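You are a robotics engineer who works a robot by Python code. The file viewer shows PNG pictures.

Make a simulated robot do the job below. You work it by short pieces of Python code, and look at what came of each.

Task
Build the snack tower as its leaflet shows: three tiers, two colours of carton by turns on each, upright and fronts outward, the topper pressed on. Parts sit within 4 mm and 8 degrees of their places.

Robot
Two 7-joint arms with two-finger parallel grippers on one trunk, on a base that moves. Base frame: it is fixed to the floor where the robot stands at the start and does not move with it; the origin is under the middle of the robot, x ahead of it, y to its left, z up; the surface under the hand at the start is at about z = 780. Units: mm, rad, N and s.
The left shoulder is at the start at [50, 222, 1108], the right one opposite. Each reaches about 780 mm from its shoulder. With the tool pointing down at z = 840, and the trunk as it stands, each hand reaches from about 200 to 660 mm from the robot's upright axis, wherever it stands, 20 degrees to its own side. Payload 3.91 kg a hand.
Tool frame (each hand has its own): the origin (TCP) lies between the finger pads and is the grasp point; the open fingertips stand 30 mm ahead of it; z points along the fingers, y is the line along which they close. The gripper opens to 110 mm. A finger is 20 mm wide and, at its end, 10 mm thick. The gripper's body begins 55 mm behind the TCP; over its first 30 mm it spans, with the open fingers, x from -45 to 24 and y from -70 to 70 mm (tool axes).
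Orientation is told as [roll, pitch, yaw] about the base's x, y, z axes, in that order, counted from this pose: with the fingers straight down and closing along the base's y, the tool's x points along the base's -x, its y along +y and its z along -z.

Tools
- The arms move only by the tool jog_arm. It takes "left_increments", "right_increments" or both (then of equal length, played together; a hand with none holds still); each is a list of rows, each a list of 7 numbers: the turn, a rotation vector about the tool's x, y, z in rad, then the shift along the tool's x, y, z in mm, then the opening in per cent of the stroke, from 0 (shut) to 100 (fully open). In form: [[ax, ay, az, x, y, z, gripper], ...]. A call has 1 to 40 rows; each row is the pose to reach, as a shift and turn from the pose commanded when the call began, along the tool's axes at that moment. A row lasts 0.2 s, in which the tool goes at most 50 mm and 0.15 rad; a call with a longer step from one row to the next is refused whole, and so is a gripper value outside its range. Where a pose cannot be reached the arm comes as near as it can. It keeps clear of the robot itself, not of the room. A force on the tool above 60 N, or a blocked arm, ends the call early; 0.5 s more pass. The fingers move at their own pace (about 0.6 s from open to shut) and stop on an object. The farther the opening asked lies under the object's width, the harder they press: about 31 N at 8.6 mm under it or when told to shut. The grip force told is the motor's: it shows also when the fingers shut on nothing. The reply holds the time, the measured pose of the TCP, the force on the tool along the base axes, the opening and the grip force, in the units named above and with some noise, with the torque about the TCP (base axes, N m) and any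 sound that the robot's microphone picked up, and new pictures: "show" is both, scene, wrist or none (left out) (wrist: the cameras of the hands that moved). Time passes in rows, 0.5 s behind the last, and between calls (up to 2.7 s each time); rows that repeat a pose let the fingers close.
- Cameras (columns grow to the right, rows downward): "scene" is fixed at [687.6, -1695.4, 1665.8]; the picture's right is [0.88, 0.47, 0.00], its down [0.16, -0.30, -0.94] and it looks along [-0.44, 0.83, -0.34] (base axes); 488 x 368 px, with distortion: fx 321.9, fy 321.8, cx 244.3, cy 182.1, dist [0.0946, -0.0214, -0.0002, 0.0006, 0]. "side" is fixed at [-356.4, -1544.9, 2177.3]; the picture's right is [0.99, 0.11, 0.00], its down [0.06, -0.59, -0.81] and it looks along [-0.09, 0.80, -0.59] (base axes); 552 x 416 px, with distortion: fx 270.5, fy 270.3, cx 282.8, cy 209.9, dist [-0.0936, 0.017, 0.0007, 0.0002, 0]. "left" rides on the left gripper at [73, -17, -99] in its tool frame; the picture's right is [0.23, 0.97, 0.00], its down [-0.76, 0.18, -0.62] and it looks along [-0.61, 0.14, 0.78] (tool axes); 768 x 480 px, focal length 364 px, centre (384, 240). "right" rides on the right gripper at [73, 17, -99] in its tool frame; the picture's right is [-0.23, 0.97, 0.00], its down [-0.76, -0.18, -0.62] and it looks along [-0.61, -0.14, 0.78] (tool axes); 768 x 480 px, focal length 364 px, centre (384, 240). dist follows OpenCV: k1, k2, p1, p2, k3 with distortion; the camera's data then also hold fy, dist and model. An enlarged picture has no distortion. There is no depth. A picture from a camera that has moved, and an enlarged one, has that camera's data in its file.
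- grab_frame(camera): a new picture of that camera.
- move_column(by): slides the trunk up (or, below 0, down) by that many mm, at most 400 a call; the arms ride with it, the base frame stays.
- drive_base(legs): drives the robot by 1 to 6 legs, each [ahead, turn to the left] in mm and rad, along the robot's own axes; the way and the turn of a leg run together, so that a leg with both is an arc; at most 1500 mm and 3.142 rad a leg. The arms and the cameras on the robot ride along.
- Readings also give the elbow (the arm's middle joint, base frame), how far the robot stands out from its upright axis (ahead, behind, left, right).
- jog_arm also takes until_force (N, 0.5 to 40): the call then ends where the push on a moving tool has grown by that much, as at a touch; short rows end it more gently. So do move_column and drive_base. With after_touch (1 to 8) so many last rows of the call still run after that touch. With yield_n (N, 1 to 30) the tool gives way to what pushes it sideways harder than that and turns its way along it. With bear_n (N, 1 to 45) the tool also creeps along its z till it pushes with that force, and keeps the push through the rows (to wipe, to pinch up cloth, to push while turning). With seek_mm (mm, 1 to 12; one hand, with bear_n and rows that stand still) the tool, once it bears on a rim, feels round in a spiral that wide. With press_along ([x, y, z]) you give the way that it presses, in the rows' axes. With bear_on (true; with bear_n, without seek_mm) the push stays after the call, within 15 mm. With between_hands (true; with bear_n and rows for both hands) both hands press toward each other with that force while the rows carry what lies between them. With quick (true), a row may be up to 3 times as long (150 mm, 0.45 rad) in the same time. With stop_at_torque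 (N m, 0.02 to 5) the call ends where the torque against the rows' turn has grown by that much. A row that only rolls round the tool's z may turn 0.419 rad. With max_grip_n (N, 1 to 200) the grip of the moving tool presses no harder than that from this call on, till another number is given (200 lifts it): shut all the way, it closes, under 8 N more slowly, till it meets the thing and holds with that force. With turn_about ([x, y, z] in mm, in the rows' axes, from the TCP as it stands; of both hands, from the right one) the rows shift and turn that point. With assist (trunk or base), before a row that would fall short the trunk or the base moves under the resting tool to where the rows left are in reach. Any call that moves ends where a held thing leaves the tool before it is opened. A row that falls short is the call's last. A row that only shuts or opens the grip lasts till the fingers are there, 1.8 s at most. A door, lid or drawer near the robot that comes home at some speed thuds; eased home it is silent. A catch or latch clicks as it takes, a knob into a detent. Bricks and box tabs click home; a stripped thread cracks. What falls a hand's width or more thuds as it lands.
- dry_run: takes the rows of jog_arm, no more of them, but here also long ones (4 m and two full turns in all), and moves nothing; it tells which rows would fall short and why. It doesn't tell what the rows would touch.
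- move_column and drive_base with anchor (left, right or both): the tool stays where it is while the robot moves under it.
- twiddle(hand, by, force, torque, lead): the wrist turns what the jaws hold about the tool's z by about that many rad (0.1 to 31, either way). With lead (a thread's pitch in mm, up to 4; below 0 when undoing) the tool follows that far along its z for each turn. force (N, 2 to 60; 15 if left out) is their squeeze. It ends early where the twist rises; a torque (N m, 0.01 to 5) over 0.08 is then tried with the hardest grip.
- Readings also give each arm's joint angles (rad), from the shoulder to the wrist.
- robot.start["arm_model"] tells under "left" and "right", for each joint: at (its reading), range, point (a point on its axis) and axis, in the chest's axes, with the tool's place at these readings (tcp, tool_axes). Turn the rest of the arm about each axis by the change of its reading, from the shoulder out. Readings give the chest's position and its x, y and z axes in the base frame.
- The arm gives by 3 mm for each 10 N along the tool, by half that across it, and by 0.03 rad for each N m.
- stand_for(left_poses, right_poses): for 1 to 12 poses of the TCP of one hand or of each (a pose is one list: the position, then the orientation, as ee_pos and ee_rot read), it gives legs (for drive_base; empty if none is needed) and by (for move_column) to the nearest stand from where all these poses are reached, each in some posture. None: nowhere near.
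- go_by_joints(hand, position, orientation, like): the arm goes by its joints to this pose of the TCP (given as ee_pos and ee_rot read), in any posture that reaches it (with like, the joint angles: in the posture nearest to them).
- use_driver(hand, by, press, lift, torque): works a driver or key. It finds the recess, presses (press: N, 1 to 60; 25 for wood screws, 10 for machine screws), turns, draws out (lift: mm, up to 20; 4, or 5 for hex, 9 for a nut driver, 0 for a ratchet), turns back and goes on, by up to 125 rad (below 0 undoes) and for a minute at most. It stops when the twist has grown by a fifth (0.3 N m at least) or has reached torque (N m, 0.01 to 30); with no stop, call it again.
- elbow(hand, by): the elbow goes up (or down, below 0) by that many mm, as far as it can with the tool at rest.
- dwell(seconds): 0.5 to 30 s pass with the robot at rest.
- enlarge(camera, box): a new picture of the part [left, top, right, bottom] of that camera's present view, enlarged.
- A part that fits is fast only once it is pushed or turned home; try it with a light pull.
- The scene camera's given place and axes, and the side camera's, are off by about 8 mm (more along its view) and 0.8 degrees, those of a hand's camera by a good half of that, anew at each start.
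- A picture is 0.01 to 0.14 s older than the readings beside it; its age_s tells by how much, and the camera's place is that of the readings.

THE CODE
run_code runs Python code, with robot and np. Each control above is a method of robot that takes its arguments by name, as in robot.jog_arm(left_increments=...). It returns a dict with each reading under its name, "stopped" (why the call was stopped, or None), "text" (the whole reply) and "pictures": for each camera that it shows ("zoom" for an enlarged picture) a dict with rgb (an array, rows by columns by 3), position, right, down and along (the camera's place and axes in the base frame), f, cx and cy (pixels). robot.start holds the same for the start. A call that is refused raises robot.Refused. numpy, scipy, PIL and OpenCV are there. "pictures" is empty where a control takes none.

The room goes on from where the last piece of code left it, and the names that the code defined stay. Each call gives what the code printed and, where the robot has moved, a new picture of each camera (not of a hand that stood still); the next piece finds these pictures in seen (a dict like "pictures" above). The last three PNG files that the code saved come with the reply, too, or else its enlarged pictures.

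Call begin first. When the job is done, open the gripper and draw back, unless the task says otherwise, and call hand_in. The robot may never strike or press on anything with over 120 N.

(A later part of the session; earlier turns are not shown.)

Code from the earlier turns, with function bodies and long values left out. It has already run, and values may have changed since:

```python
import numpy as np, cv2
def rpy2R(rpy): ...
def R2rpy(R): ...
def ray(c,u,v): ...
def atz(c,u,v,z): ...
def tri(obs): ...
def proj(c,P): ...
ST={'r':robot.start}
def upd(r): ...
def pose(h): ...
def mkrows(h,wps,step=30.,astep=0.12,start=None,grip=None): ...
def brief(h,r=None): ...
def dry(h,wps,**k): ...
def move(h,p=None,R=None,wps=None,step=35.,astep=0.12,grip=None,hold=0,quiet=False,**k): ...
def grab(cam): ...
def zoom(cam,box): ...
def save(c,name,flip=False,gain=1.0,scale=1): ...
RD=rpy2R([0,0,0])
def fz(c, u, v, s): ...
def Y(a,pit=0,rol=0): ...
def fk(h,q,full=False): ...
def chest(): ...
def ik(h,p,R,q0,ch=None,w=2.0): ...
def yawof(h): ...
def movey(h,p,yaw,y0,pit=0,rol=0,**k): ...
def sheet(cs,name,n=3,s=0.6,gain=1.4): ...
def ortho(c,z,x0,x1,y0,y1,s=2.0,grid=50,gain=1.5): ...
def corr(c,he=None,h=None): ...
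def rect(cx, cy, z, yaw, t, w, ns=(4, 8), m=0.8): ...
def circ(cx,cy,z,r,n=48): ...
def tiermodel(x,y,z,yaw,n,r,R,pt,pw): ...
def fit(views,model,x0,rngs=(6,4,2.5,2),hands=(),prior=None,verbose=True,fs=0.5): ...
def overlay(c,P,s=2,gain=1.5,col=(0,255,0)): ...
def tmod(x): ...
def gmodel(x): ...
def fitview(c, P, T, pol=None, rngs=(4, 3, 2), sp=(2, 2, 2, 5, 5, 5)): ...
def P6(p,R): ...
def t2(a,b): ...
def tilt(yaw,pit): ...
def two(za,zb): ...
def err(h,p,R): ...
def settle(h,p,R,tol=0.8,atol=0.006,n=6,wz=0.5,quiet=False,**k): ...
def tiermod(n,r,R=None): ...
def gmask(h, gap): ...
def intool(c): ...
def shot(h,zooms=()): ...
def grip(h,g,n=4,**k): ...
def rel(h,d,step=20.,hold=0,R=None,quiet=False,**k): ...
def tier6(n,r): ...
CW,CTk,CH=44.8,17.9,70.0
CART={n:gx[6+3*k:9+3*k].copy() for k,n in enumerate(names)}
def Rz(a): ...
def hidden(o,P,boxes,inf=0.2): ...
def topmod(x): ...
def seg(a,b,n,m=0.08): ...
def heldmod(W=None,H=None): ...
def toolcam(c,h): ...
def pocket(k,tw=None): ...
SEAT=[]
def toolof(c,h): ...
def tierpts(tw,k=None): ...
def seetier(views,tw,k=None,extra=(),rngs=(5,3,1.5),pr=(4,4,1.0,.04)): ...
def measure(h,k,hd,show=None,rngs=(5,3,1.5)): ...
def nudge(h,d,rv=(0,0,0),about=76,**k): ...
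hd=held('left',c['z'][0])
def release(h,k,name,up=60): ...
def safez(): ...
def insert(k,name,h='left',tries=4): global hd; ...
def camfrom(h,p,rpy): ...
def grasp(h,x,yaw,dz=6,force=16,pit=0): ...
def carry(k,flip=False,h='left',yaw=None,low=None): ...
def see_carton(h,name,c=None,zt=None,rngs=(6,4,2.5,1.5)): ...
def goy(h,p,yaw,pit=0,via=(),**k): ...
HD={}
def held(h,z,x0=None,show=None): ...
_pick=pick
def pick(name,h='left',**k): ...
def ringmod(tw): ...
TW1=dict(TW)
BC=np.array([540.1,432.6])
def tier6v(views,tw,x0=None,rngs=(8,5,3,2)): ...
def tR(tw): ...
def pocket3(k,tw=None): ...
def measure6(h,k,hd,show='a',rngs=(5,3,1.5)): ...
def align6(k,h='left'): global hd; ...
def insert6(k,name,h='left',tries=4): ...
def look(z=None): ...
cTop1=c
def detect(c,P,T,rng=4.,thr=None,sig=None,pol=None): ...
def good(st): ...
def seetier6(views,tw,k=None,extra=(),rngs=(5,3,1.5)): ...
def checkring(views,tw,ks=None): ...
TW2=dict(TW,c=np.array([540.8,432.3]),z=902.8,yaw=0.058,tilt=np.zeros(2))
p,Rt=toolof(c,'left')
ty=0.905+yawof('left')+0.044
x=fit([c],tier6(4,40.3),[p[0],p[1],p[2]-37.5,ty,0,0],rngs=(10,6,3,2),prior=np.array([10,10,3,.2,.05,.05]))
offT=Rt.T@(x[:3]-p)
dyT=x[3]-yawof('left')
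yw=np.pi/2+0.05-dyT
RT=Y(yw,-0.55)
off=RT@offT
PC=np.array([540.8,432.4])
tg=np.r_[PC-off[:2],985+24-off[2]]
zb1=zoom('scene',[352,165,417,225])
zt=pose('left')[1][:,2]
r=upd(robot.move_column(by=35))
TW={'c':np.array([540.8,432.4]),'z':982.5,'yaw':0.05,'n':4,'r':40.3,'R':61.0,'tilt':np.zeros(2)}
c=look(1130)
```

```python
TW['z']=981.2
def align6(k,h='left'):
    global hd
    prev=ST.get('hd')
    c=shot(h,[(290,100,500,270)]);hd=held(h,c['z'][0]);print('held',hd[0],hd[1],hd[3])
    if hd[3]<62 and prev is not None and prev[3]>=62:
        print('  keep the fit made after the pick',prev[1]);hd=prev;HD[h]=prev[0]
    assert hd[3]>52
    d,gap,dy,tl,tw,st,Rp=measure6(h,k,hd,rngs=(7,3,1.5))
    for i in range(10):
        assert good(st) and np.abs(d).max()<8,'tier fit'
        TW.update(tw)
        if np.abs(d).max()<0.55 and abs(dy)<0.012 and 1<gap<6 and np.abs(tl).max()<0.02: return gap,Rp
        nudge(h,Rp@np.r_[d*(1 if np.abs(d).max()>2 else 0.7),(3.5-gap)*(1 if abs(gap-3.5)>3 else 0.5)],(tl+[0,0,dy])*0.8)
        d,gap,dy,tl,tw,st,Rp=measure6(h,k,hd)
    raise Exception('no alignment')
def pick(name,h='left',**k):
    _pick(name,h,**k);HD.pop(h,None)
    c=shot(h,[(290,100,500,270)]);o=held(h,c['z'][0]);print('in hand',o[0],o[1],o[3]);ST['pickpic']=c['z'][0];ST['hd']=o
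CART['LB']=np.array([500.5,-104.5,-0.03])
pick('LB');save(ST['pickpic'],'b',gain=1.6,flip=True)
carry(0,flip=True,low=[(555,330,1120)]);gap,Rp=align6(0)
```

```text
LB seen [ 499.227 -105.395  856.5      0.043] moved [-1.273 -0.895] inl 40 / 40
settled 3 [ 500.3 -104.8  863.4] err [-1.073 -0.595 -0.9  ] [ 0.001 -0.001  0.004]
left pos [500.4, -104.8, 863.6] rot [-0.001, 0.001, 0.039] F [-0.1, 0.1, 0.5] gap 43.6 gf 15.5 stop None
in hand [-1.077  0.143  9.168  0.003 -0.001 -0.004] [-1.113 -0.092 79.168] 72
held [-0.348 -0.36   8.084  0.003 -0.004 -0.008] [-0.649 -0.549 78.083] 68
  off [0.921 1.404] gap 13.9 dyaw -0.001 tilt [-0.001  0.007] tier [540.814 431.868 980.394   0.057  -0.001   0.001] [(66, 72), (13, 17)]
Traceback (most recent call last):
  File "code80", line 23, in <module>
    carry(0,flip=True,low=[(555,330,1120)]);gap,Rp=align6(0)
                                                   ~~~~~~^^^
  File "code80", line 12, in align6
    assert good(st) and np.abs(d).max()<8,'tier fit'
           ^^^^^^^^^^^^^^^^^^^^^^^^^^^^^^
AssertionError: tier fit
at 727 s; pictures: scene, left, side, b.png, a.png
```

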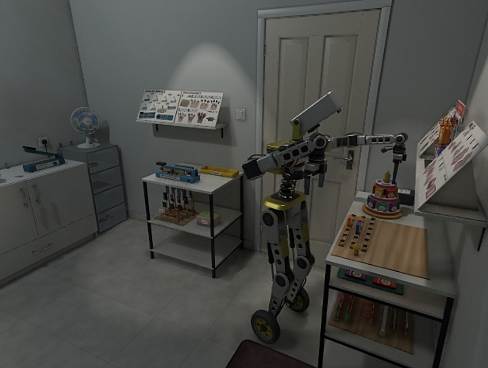

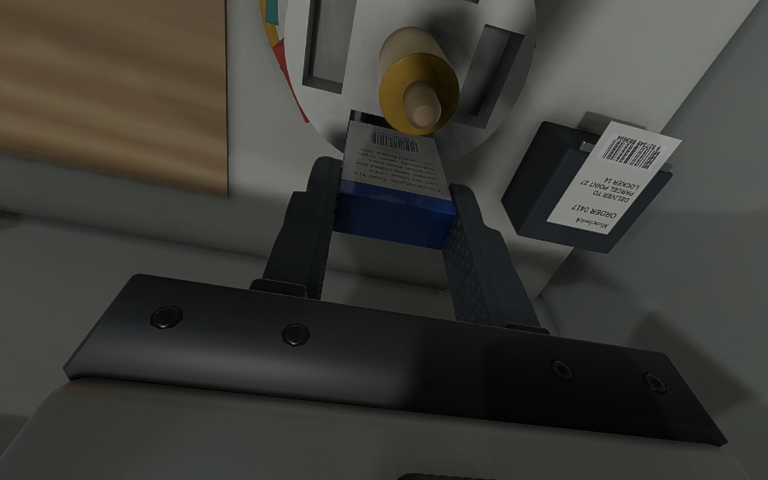

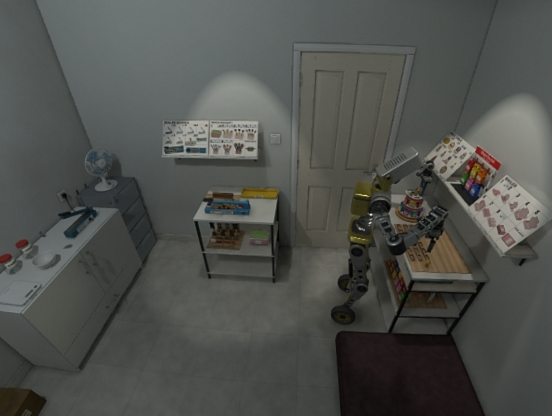

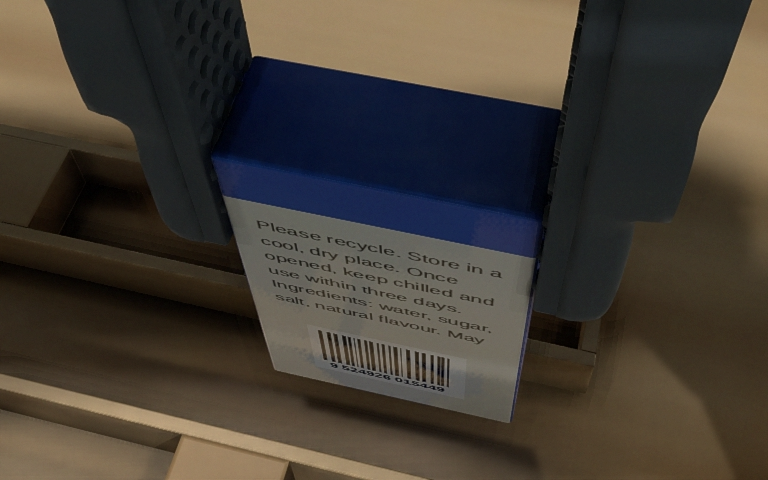

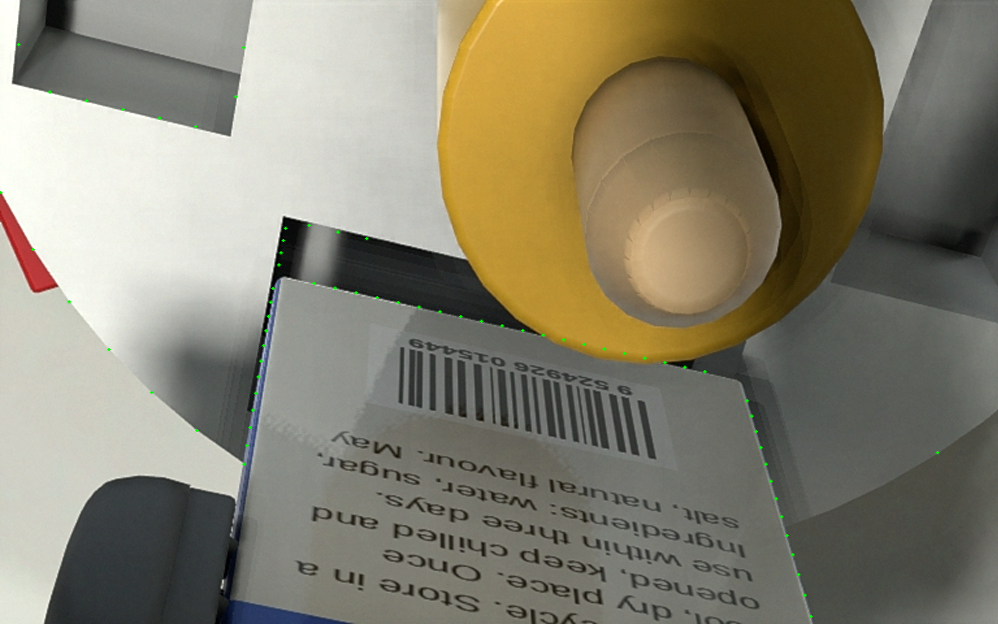

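```python
ZB=[(270,10,530,173)]
def measure6(h,k,hd,show='a',rngs=(5,3,1.5)):
    c=shot(h,ZB);z=c['z'][0]
    p,R=toolof(c,h);x,bot,Rc,_=hd
    B=p+R@bot;RC=R@Rc;box=(p+R@(x[:3]+bot)/2,RC,(CTk/2,CW/2,CH/2))
    tx,P,st=seetier6([c,z],TW,k,[box],rngs=rngs)
    tw=dict(TW,c=tx[:2],z=tx[2],yaw=tx[3],tilt=tx[4:6]);pk,Rp=pocket3(k,tw)
    l=Rp.T@(pk-B);gap=-l[2]
    ax=Rp.T@RC[:,0];dy=(-np.arctan2(ax[1],ax[0])+np.pi/2)%np.pi-np.pi/2
    n=Rp[:,2];nt=n*0.6+np.array([0,0,0.4]);nt/=np.linalg.norm(nt);tl=np.cross(-RC[:,2],nt)
    print('  off',l[:2],'gap %.1f dyaw %.3f'%(gap,dy),'tilt',tl[:2],'tier',tx,st)
    if show:
        Ph=heldmod()[0]@Rc.T+x[:3];save(overlay(z,np.vstack([P,Ph@R.T+p]),s=1.3,gain=1.8),show)
    return l[:2],gap,dy,tl,tw,st,Rp
insert6(0,'LB')
```

```text
held [-0.317 -0.363  8.033  0.003 -0.005 -0.008] [-0.633 -0.573 78.032] 67
  off [0.847 1.615] gap 13.7 dyaw -0.001 tilt [-0.002  0.006] tier [540.723 431.912 980.505   0.056  -0.005  -0.001] [(65, 72), (47, 65)]
  off [-0.225 -0.894] gap 3.7 dyaw -0.006 tilt [0.001 0.006] tier [541.597 431.495 982.295   0.051   0.      0.   ] [(71, 85), (61, 78)]
  off [-0.313  0.146] gap 3.5 dyaw -0.007 tilt [ 0.006 -0.003] tier [540.921 431.774 982.822   0.051   0.      0.   ] [(70, 83), (57, 76)]
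  off [-0.432 -1.029] gap -8.3 dyaw -0.000 tilt [ 0.003 -0.006] tier [540.312 431.405 981.872   0.055  -0.001  -0.004] [(56, 73), (35, 59)]
depth 20.2 [-0.5, -0.3, 0.1]
left pos [582.6, 433.7, 1039.9] rot [-0.002, 0.009, 0.05] F [0.1, 0.7, 0.3] gap 50.9 gf 0.0 stop None
at 739 s; pictures: scene, left, side, a.png
```

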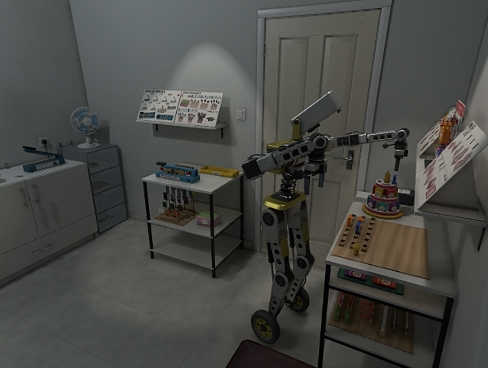

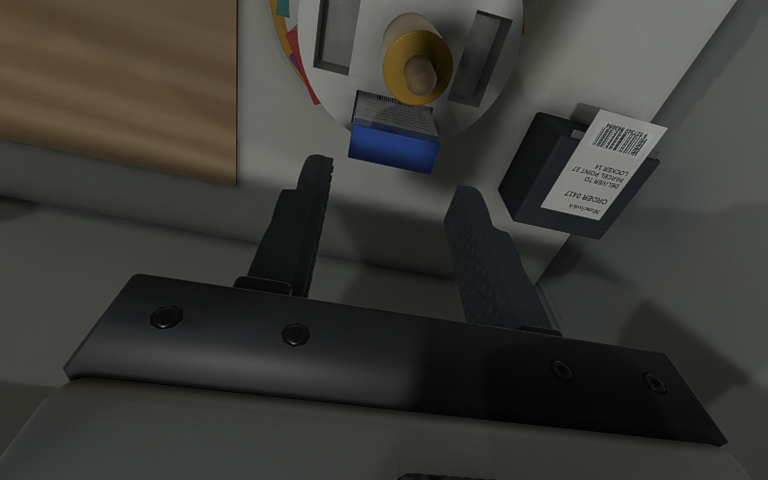

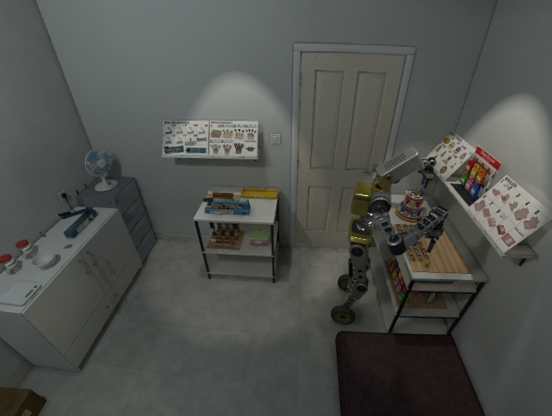

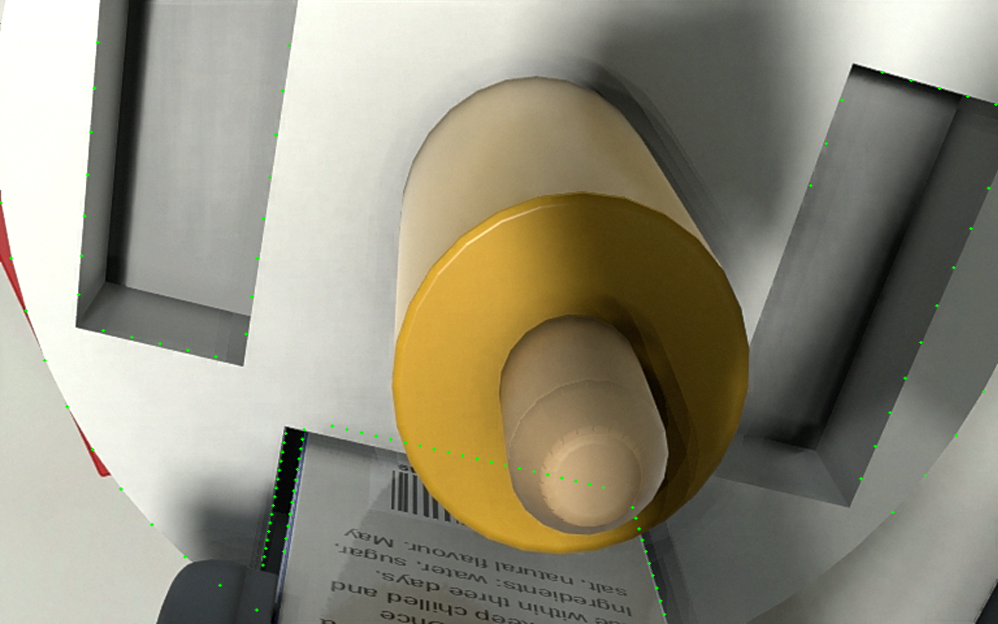

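```python
ZB[0]=(290,60,490,185)
pick('B4');carry(2,low=[(490,330,1120)]);insert6(2,'B4')
```

```text
B4 seen [464.182  23.006 856.5     0.044] moved [-0.404 -1.634] inl 38 / 40
settled 3 [463.5  22.5 862.7] err [ 0.682  0.506 -0.2  ] [-0.     0.003  0.002]
left pos [463.4, 22.6, 862.7] rot [0.002, -0.003, 0.049] F [0.0, -0.6, 0.5] gap 43.5 gf 13.7 stop None
in hand [-2.208 -0.459  6.975 -0.007  0.002 -0.007] [-2.099  0.016 76.973] 70
held [-2.194 -0.485  6.86  -0.007  0.002 -0.006] [-2.046 -0.021 76.858] 70
  off [ 0.312 -1.786] gap 12.9 dyaw -0.000 tilt [-0.005 -0.007] tier [541.561 432.58  982.313   0.056   0.      0.   ] [(59, 61), (49, 55)]
  off [-0.716 -0.058] gap 4.3 dyaw 0.005 tilt [0.003 0.006] tier [540.543 432.369 980.634   0.062   0.006   0.003] [(60, 65), (55, 57)]
  off [-0.553 -1.508] gap 2.8 dyaw -0.012 tilt [ 0.003 -0.003] tier [541.419 433.571 982.016   0.053  -0.003   0.002] [(47, 52), (40, 45)]
  off [0.95  0.486] gap 3.1 dyaw 0.003 tilt [0.002 0.004] tier [541.7   432.425 981.03    0.06    0.006   0.002] [(63, 67), (51, 56)]
  off [ 0.437 -0.335] gap 3.8 dyaw 0.007 tilt [-0.005  0.003] tier [541.303 431.277 982.761   0.064   0.005   0.004] [(52, 67), (51, 56)]
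  off [ 0.23  -0.919] gap -7.6 dyaw -0.003 tilt [-0.008 -0.001] tier [542.194 432.451 981.861   0.053   0.      0.   ] [(51, 53), (39, 40)]
depth 20.9 [1.2, 0.3, 0.0]
left pos [499.0, 430.2, 1038.8] rot [0.001, -0.001, 0.047] F [-1.0, 0.7, -0.2] gap 50.8 gf 0.1 stop None
at 776 s; pictures: scene, left, side, a.png
```

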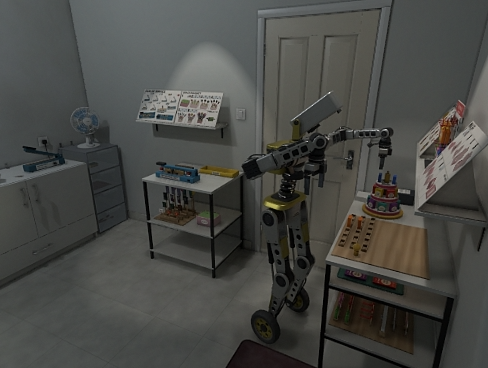

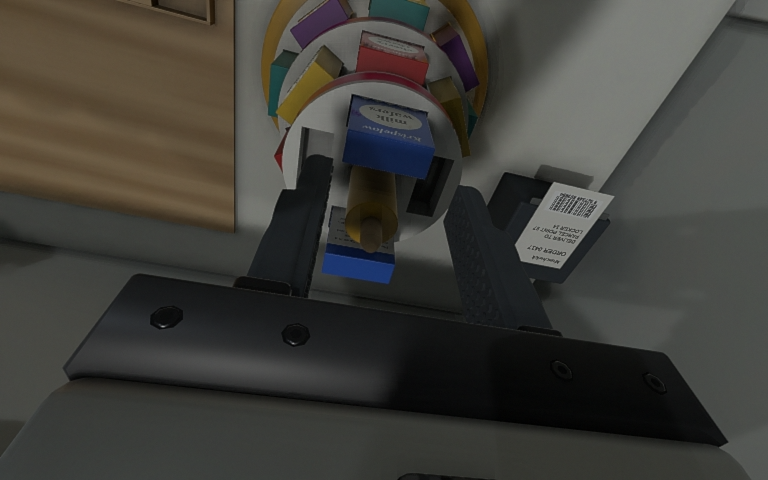

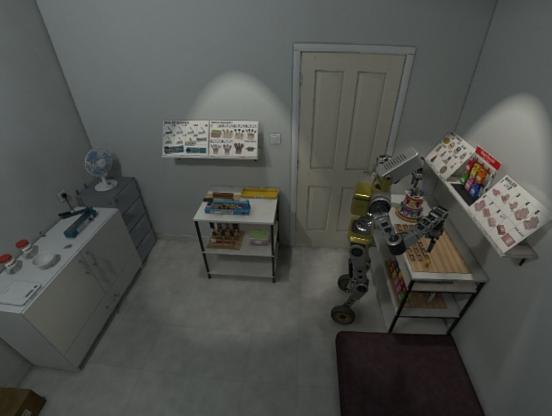

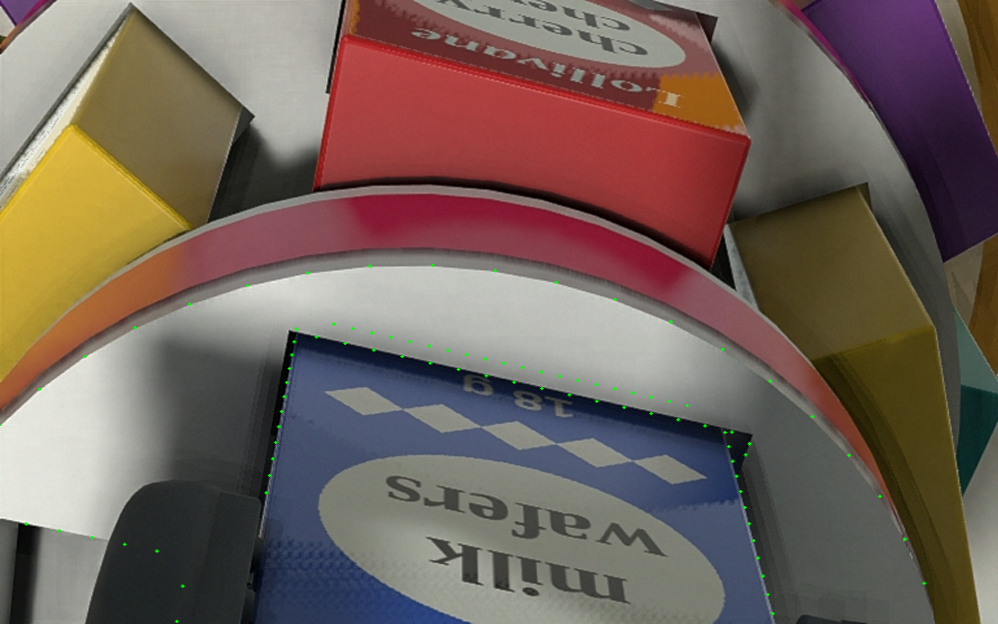

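```python
pick('B3');carry(3,low=[(530,320,1120)]);insert6(3,'B3')
```

```text
B3 seen [461.438  93.417 856.5     0.038] moved [-0.177 -0.758] inl 39 / 40
settled 0 [462.4  93.2 863.7] err [-0.962  0.217 -1.2  ] [-0.003  0.002 -0.002]
left pos [462.0, 93.0, 863.5] rot [0.003, -0.002, 0.04] F [0.5, -0.7, 0.9] gap 43.8 gf 15.2 stop None
in hand [-0.755 -0.638  7.487 -0.    -0.003 -0.005] [-0.986 -0.605 77.487] 71
held [-0.817 -0.72   7.616 -0.002 -0.003 -0.006] [-1.013 -0.578 77.616] 69
  off [ 1.34  -1.054] gap 16.3 dyaw -0.003 tilt [-0.006 -0.002] tier [540.069 432.273 982.993   0.056   0.      0.   ] [(57, 60), (49, 55)]
  off [ 0.152 -2.009] gap 3.8 dyaw -0.007 tilt [0.    0.002] tier [540.287 433.255 981.837   0.053   0.      0.   ] [(45, 48), (40, 41)]
  off [0.113 0.973] gap 3.8 dyaw 0.007 tilt [ 0.004 -0.007] tier [539.676 432.906 981.54    0.058  -0.004  -0.   ] [(56, 60), (49, 52)]
  off [-0.699  0.069] gap 3.0 dyaw 0.007 tilt [-0.     0.001] tier [539.463 433.556 981.364   0.057  -0.003  -0.   ] [(55, 58), (50, 51)]
  off [-0.688  0.075] gap 3.8 dyaw -0.001 tilt [-0.002  0.002] tier [541.077 433.907 981.774   0.06   -0.004  -0.002] [(55, 59), (50, 52)]
  off [-0.719  0.105] gap 3.9 dyaw -0.000 tilt [-0.001  0.002] tier [541.041 433.963 981.661   0.061  -0.003  -0.001] [(56, 59), (49, 52)]
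  off [0.367 0.562] gap 2.6 dyaw -0.002 tilt [-0.002  0.001] tier [541.367 432.698 981.573   0.058  -0.003  -0.001] [(57, 61), (51, 53)]
  off [ 0.515 -0.649] gap 2.8 dyaw -0.002 tilt [ 0.    -0.007] tier [540.328 431.971 981.321   0.057  -0.008  -0.001] [(42, 61), (47, 53)]
  off [-0.016  0.325] gap 4.7 dyaw -0.002 tilt [-0.001  0.002] tier [540.42  432.394 982.495   0.058  -0.005  -0.001] [(56, 60), (49, 52)]
  off [0.575 1.162] gap -8.3 dyaw -0.007 tilt [-0.001  0.   ] tier [540.538 432.425 980.506   0.053  -0.003  -0.001] [(50, 55), (44, 47)]
depth 20.4 [-0.2, -0.1, 1.8]
left pos [542.7, 391.8, 1038.3] rot [-0.004, 0.004, 1.625] F [-0.4, -0.7, -0.7] gap 50.7 gf 0.0 stop None
at 813 s; pictures: scene, left, side, a.png
```

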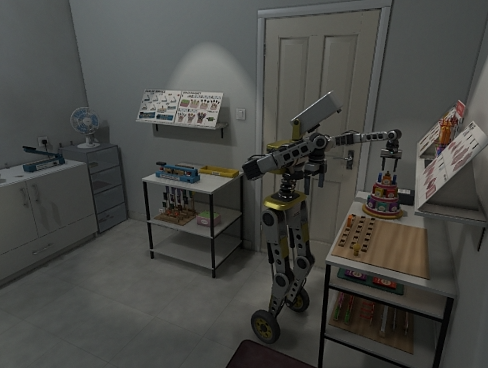

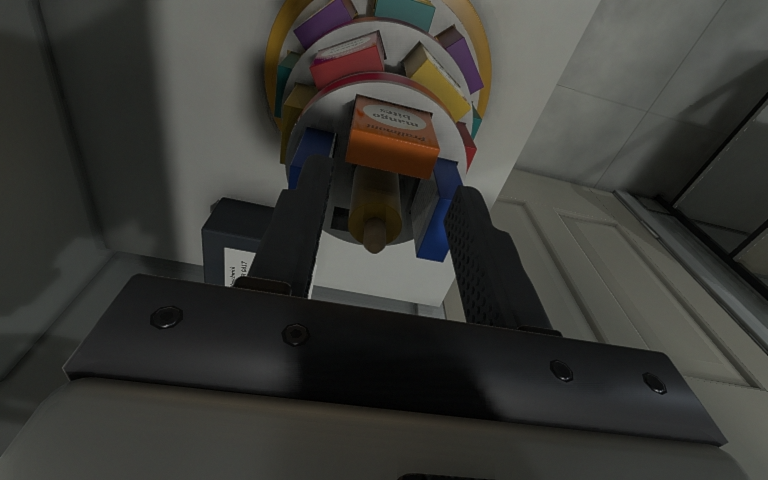

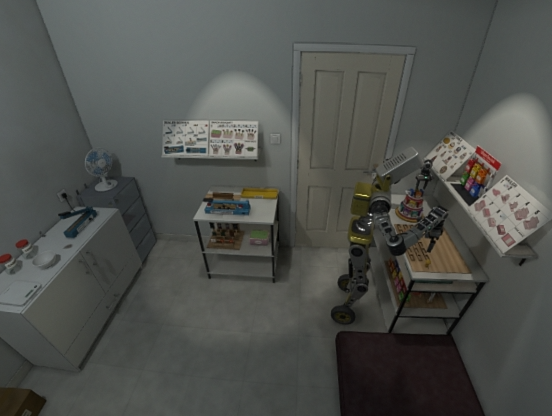

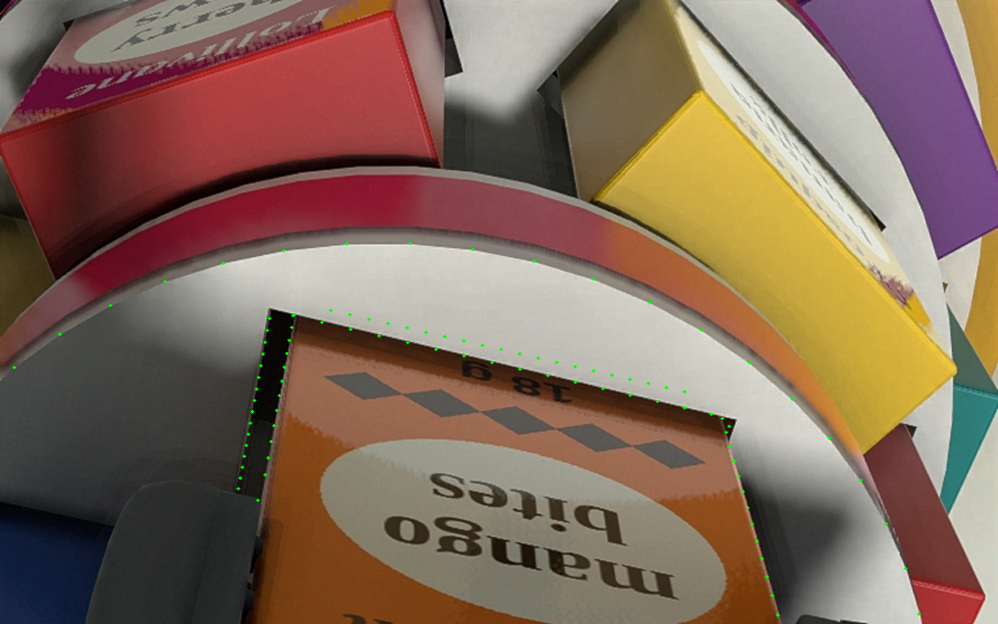

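```python
pick('A3');carry(1,low=[(470,400,1125),(480,490,1122)]);insert6(1,'A3')
c=look(1130);checkring([c['z'][0]],TW)
```

```text
A3 seen [406.758  90.922 856.5     0.041] moved [ 0.274 -1.439] inl 39 / 40
settled 3 [406.2  90.6 860.7] err [0.558 0.322 1.8  ] [0.002 0.002 0.004]
left pos [406.2, 90.7, 860.6] rot [-0.002, -0.002, 0.037] F [0.3, 0.3, -0.3] gap 43.7 gf 14.7 stop None
in hand [-1.661 -0.344  6.249 -0.007  0.    -0.013] [-1.631  0.171 76.247] 72
held [-1.641 -0.317  6.19  -0.007 -0.001 -0.014] [-1.696  0.144 76.188] 72
  off [ 1.711 -0.035] gap 12.8 dyaw -0.004 tilt [0.001 0.011] tier [540.371 431.663 985.074   0.065   0.      0.   ] [(56, 65), (47, 57)]
  off [-0.33   0.141] gap 6.6 dyaw -0.009 tilt [0.008 0.003] tier [540.661 430.903 981.331   0.061   0.004   0.002] [(53, 60), (48, 52)]
  off [-1.133  0.761] gap 3.7 dyaw -0.003 tilt [-0.001  0.001] tier [540.853 431.004 979.668   0.058   0.005   0.003] [(52, 57), (39, 49)]
  off [0.071 0.246] gap 3.7 dyaw -0.003 tilt [0.001 0.001] tier [540.874 431.144 980.663   0.058   0.005   0.003] [(53, 57), (49, 51)]
  off [-0.955 -0.01 ] gap -9.2 dyaw -0.004 tilt [-0.003 -0.003] tier [540.498 431.278 981.516   0.057   0.001   0.   ] [(34, 47), (31, 32)]
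depth 18.6 [0.8, 0.3, -0.5]
left pos [538.2, 473.9, 1037.7] rot [-0.009, 0.003, -1.523] F [1.0, -0.1, 0.2] gap 50.6 gf 0.0 stop None
[542.697 432.232 981.293   0.058  -0.     -0.002] [(30, 33), (32, 33)]
0 top [ 583.003  434.041 1032.464] off [ 0.043 -0.536] dz 2.2 dyaw -0.004
1 top [ 539.435  472.798 1031.226] off [0.387 0.901] dz 0.9 dyaw 0.007
2 top [ 501.812  429.646 1032.634] off [0.666 0.207] dz 2.3 dyaw -0.003
3 top [ 544.672  392.08  1032.144] off [-0.1   -0.361] dz 1.9 dyaw -0.004
at 854 s; pictures: scene, left, side, a.png, b.png
```

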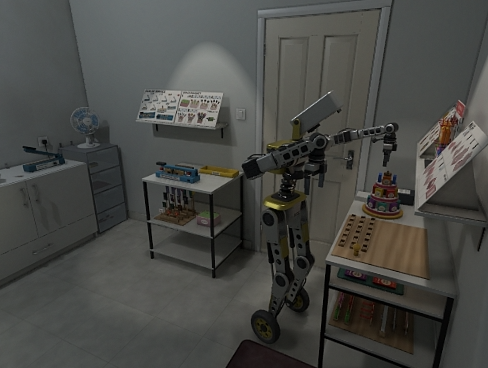

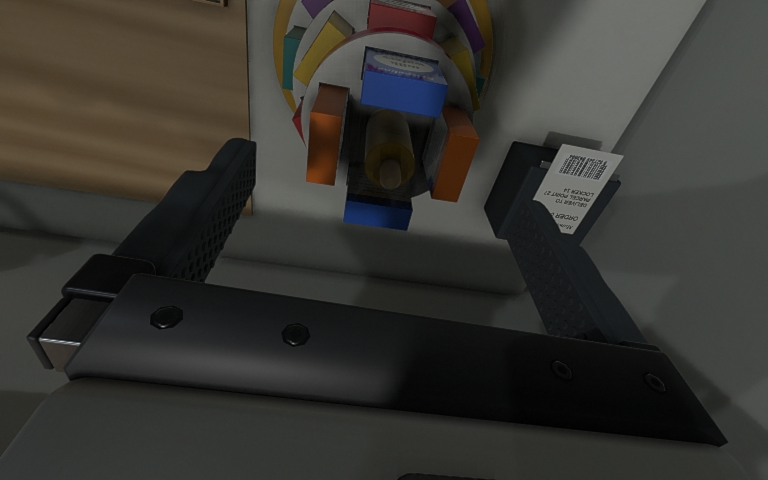

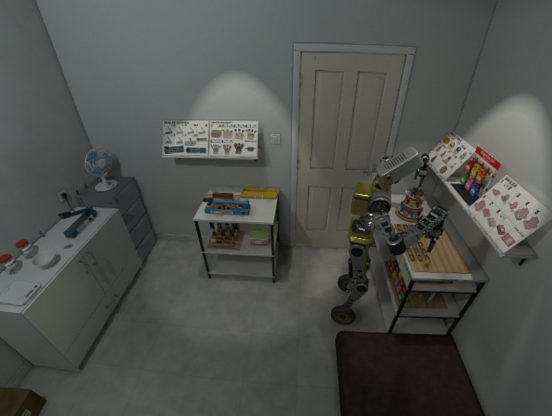

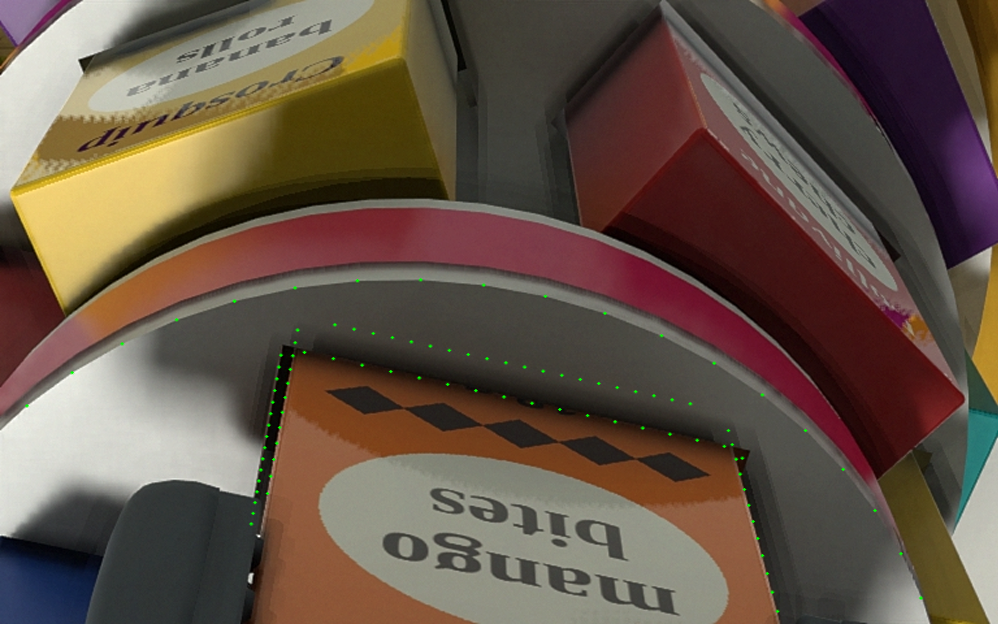

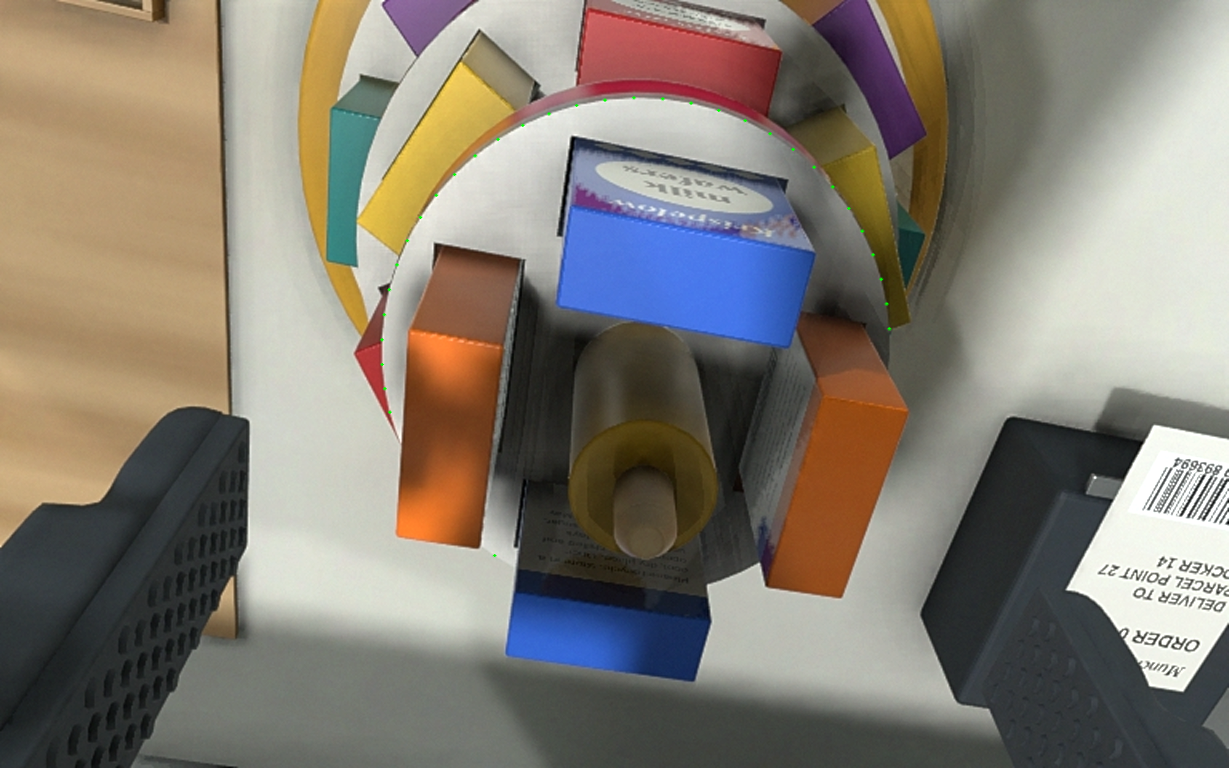

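```python
cPeg=c
print('peg',atz(corr(c['z'][0]),646/1.6,537/1.6,1056.5))
tp=atz(corr(cTop1['z'][0]),307/1.6,401/1.6,855);print(tp)
goy('left',(tp[0]-25,tp[1],915),0,via=[(500,250,1100)],grip=100)
cT2=shot('left',[(300,100,500,290)])
goy('left',(tp[0]-70,tp[1]+55,880),-0.7,-0.6)
cT3=shot('left',[(270,20,530,230)])
save(cT2['z'][0],'a',gain=1.6,scale=1.5);save(cT3['z'][0],'b',gain=1.6,scale=1.5)
```

```text
peg [ 542.129  431.962 1056.5  ]
[ 496.913 -188.598  855.   ]
left pos [473.9, -188.3, 920.8] rot [-0.002, 0.005, -0.002] F [0.5, -0.4, -0.2] gap 110.0 gf 0.0 stop None
left pos [423.9, -133.8, 879.2] rot [-0.003, -0.602, -0.696] F [-0.3, 0.3, 0.3] gap 110.0 gf 0.2 stop None
at 861 s; pictures: scene, left, side, a.png, b.png
```

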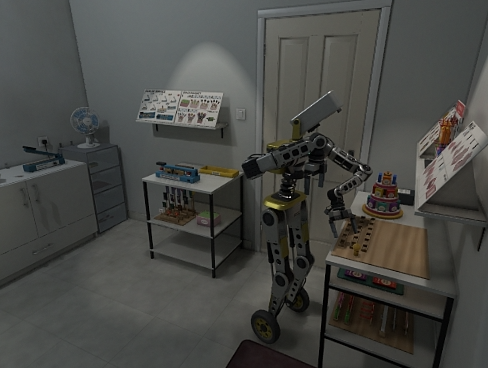

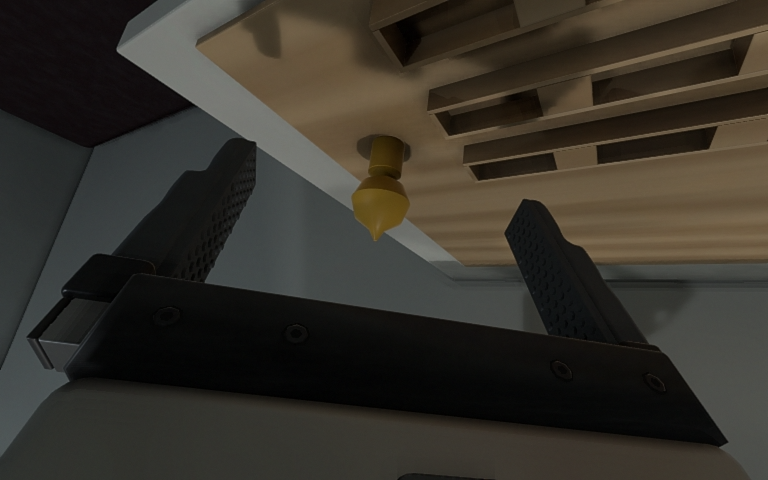

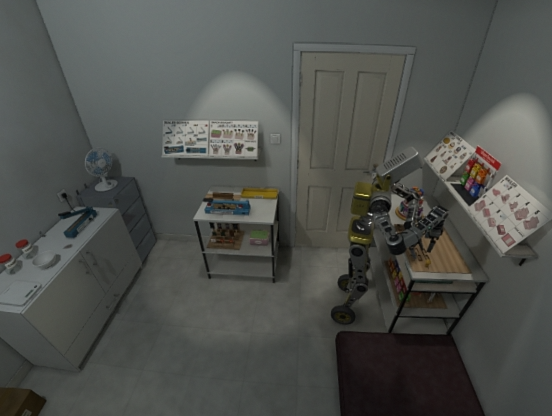

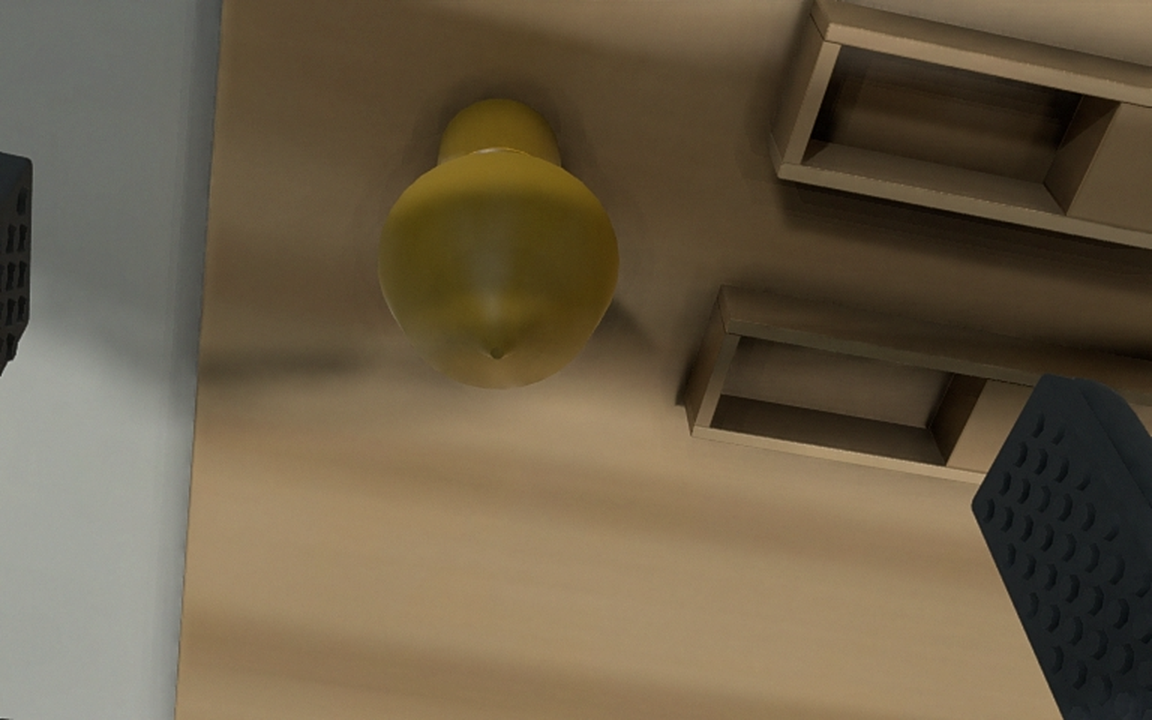

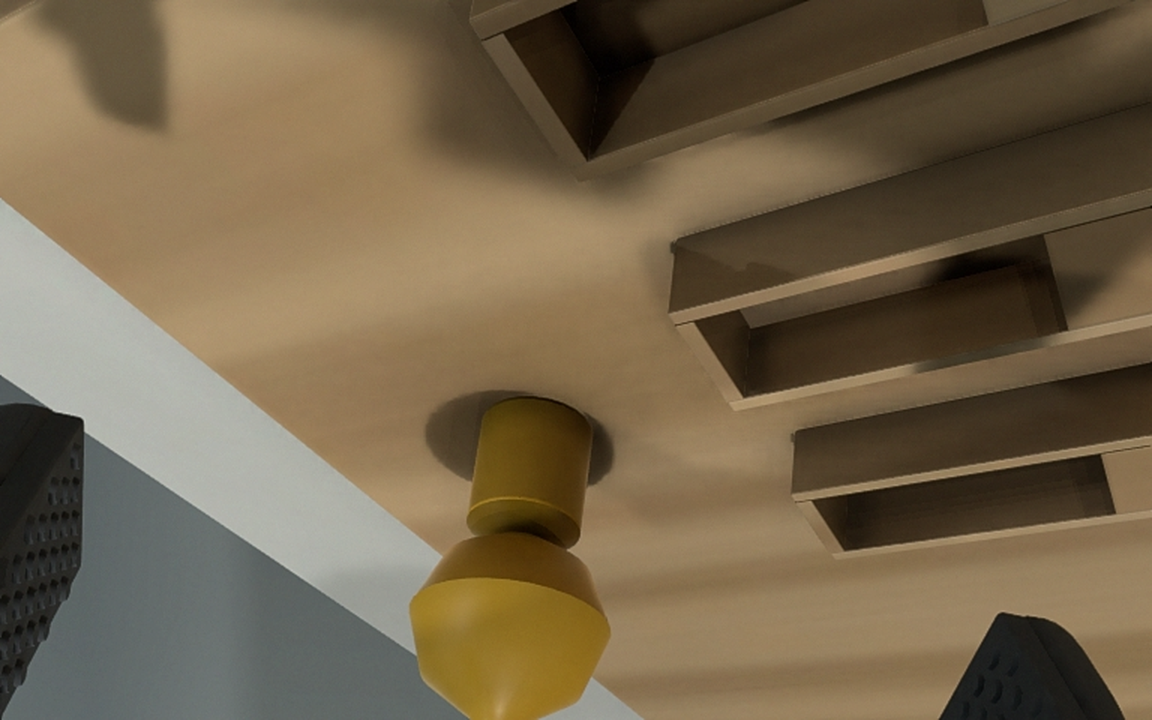

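```python
print(ST['r']['left_elbow'],ST['r']['left_joint angles'])
tip=tri([(corr(cTop1['z'][0]),307/1.6,401/1.6),(corr(cT2['z'][0]),497/1.5,355/1.5),(corr(cT3),376,240)]);print(tip)
z3=corr(cT3['z'][0])
def onaxis(c,u,v,xy):
    o,d=ray(c,u,v);t=(xy-o[:2])@d[:2]/(d[:2]@d[:2]);p=o+d*t;return round(p[2],1),round(float(np.linalg.norm(p[:2]-xy)),1)
xy=tip[0][:2]
for nm,(u,v) in dict(botL=(483,418),botR=(593,432),topL=(468,521),topR=(580,535),eqL=(410,607),eqR=(610,631),shL=(418,668),shR=(580,697)).items(): print(nm,onaxis(z3,u/1.5,v/1.5,xy))
```

```text
[427.2, 206.7, 1093.2] [1.093, 0.241, -1.803, 1.873, 0.417, -1.248, 1.393]
(array([ 497.555, -188.898,  853.129]), [0.5, 0.0, 0.5])
botL (np.float64(784.5), 12.0)
botR (np.float64(783.9), 10.0)
topL (np.float64(807.3), 11.7)
topR (np.float64(806.8), 10.0)
eqL (np.float64(827.3), 19.9)
eqR (np.float64(826.2), 17.9)
shL (np.float64(838.9), 16.6)
shR (np.float64(839.9), 13.8)
at 861 s; pictures: none, as the robot has not moved
```

```python
goy('left',(*xy,900),0,0,via=[(450,-160,900)],grip=55)
print(ST['r']['left_elbow'])
settle('left',(*xy,900),RD,tol=1.5)
c=shot('left',[(300,100,500,250)])
def topperpts(x):
    P,T=circ(x[0],x[1],827,19,48);return P,T
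save(overlay(c['z'][0],np.vstack([circ(*xy,827,19,48)[0],circ(*xy,785,11,24)[0],[[*xy,853]]]),s=1.4,gain=1.6),'a')
```

```text
left pos [497.3, -189.9, 899.1] rot [0.004, 0.005, 0.001] F [0.2, 0.5, 0.0] gap 64.7 gf 0.1 stop None
[407.9, 80.9, 1112.8]
settled 1 [ 497.6 -188.9  899.2] err [-0.045  0.002  0.8  ] [ 0.004 -0.002 -0.003]
at 864 s; pictures: scene, left, side, a.png
```

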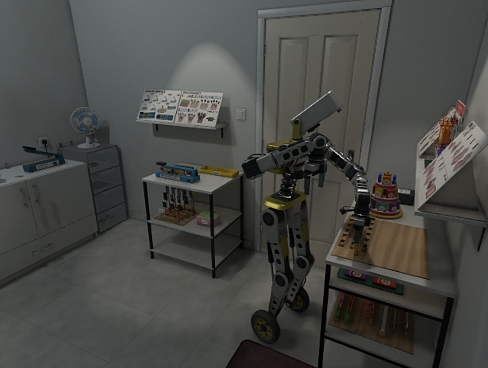

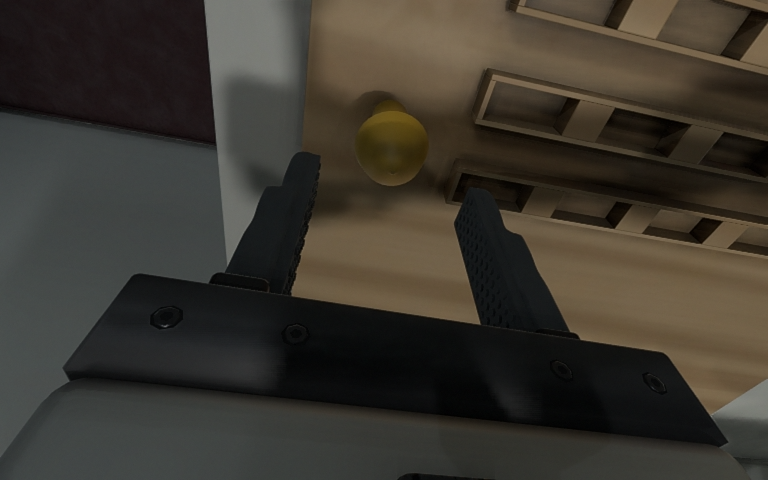

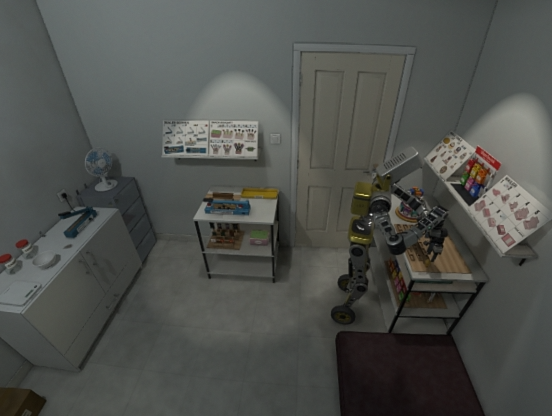

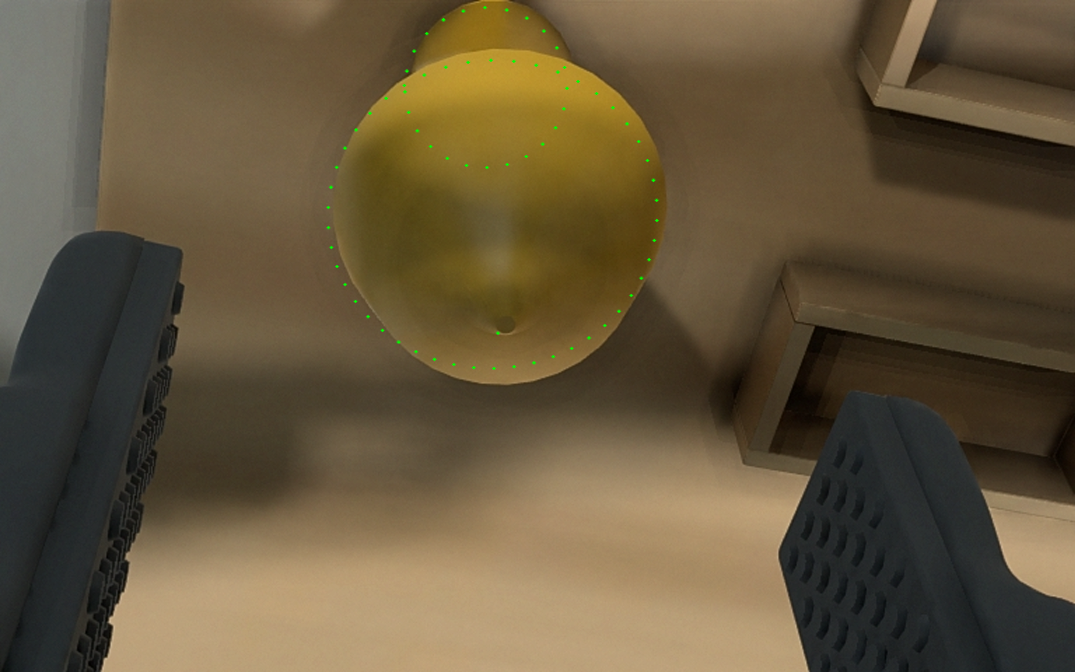

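```python
xy=atz(corr(c['z'][0]),506/1.4,325/1.4,853)[:2];print(xy)
r=move('left',(*xy,843),RD,step=8,until_force=4);assert not r['stopped']
settle('left',(*xy,843),RD,tol=0.8,n=8)
c0=shot('left',[(300,100,500,290)])
grip('left',0,n=8,max_grip_n=10);grip('left',0,n=4,max_grip_n=200)
zg=pose('left')[0][2]
rel('left',(0,0,40),step=6,hold=2)
c=shot('left',[(300,100,500,290)])
save(np.hstack([c0['z'][0]['rgb'],c['z'][0]['rgb']]),'a',gain=1.7)
save(zoom('scene',[340,215,385,255]),'b',gain=1.7,scale=1.5)
```

```text
[ 496.462 -188.324]
left pos [495.9, -187.7, 841.9] rot [0.003, -0.007, 0.0] F [-0.6, -0.1, -0.9] gap 60.5 gf 0.1 stop None
settled 2 [ 496.3 -188.4  841.6] err [0.162 0.076 1.4  ] [-0.003 -0.003  0.   ]
left pos [496.5, -188.2, 841.6] rot [0.003, 0.001, 0.0] F [-0.5, -1.0, -0.4] gap 36.6 gf 9.1 stop None
left pos [496.5, -188.2, 841.6] rot [0.003, 0.001, 0.0] F [0.7, -0.3, 0.2] gap 36.1 gf 30.1 stop None
left pos [497.4, -188.0, 882.2] rot [0.003, 0.003, 0.0] F [0.1, 0.4, -0.7] gap 36.1 gf 30.3 stop None
at 876 s; pictures: scene, left, side, a.png, b.png
```

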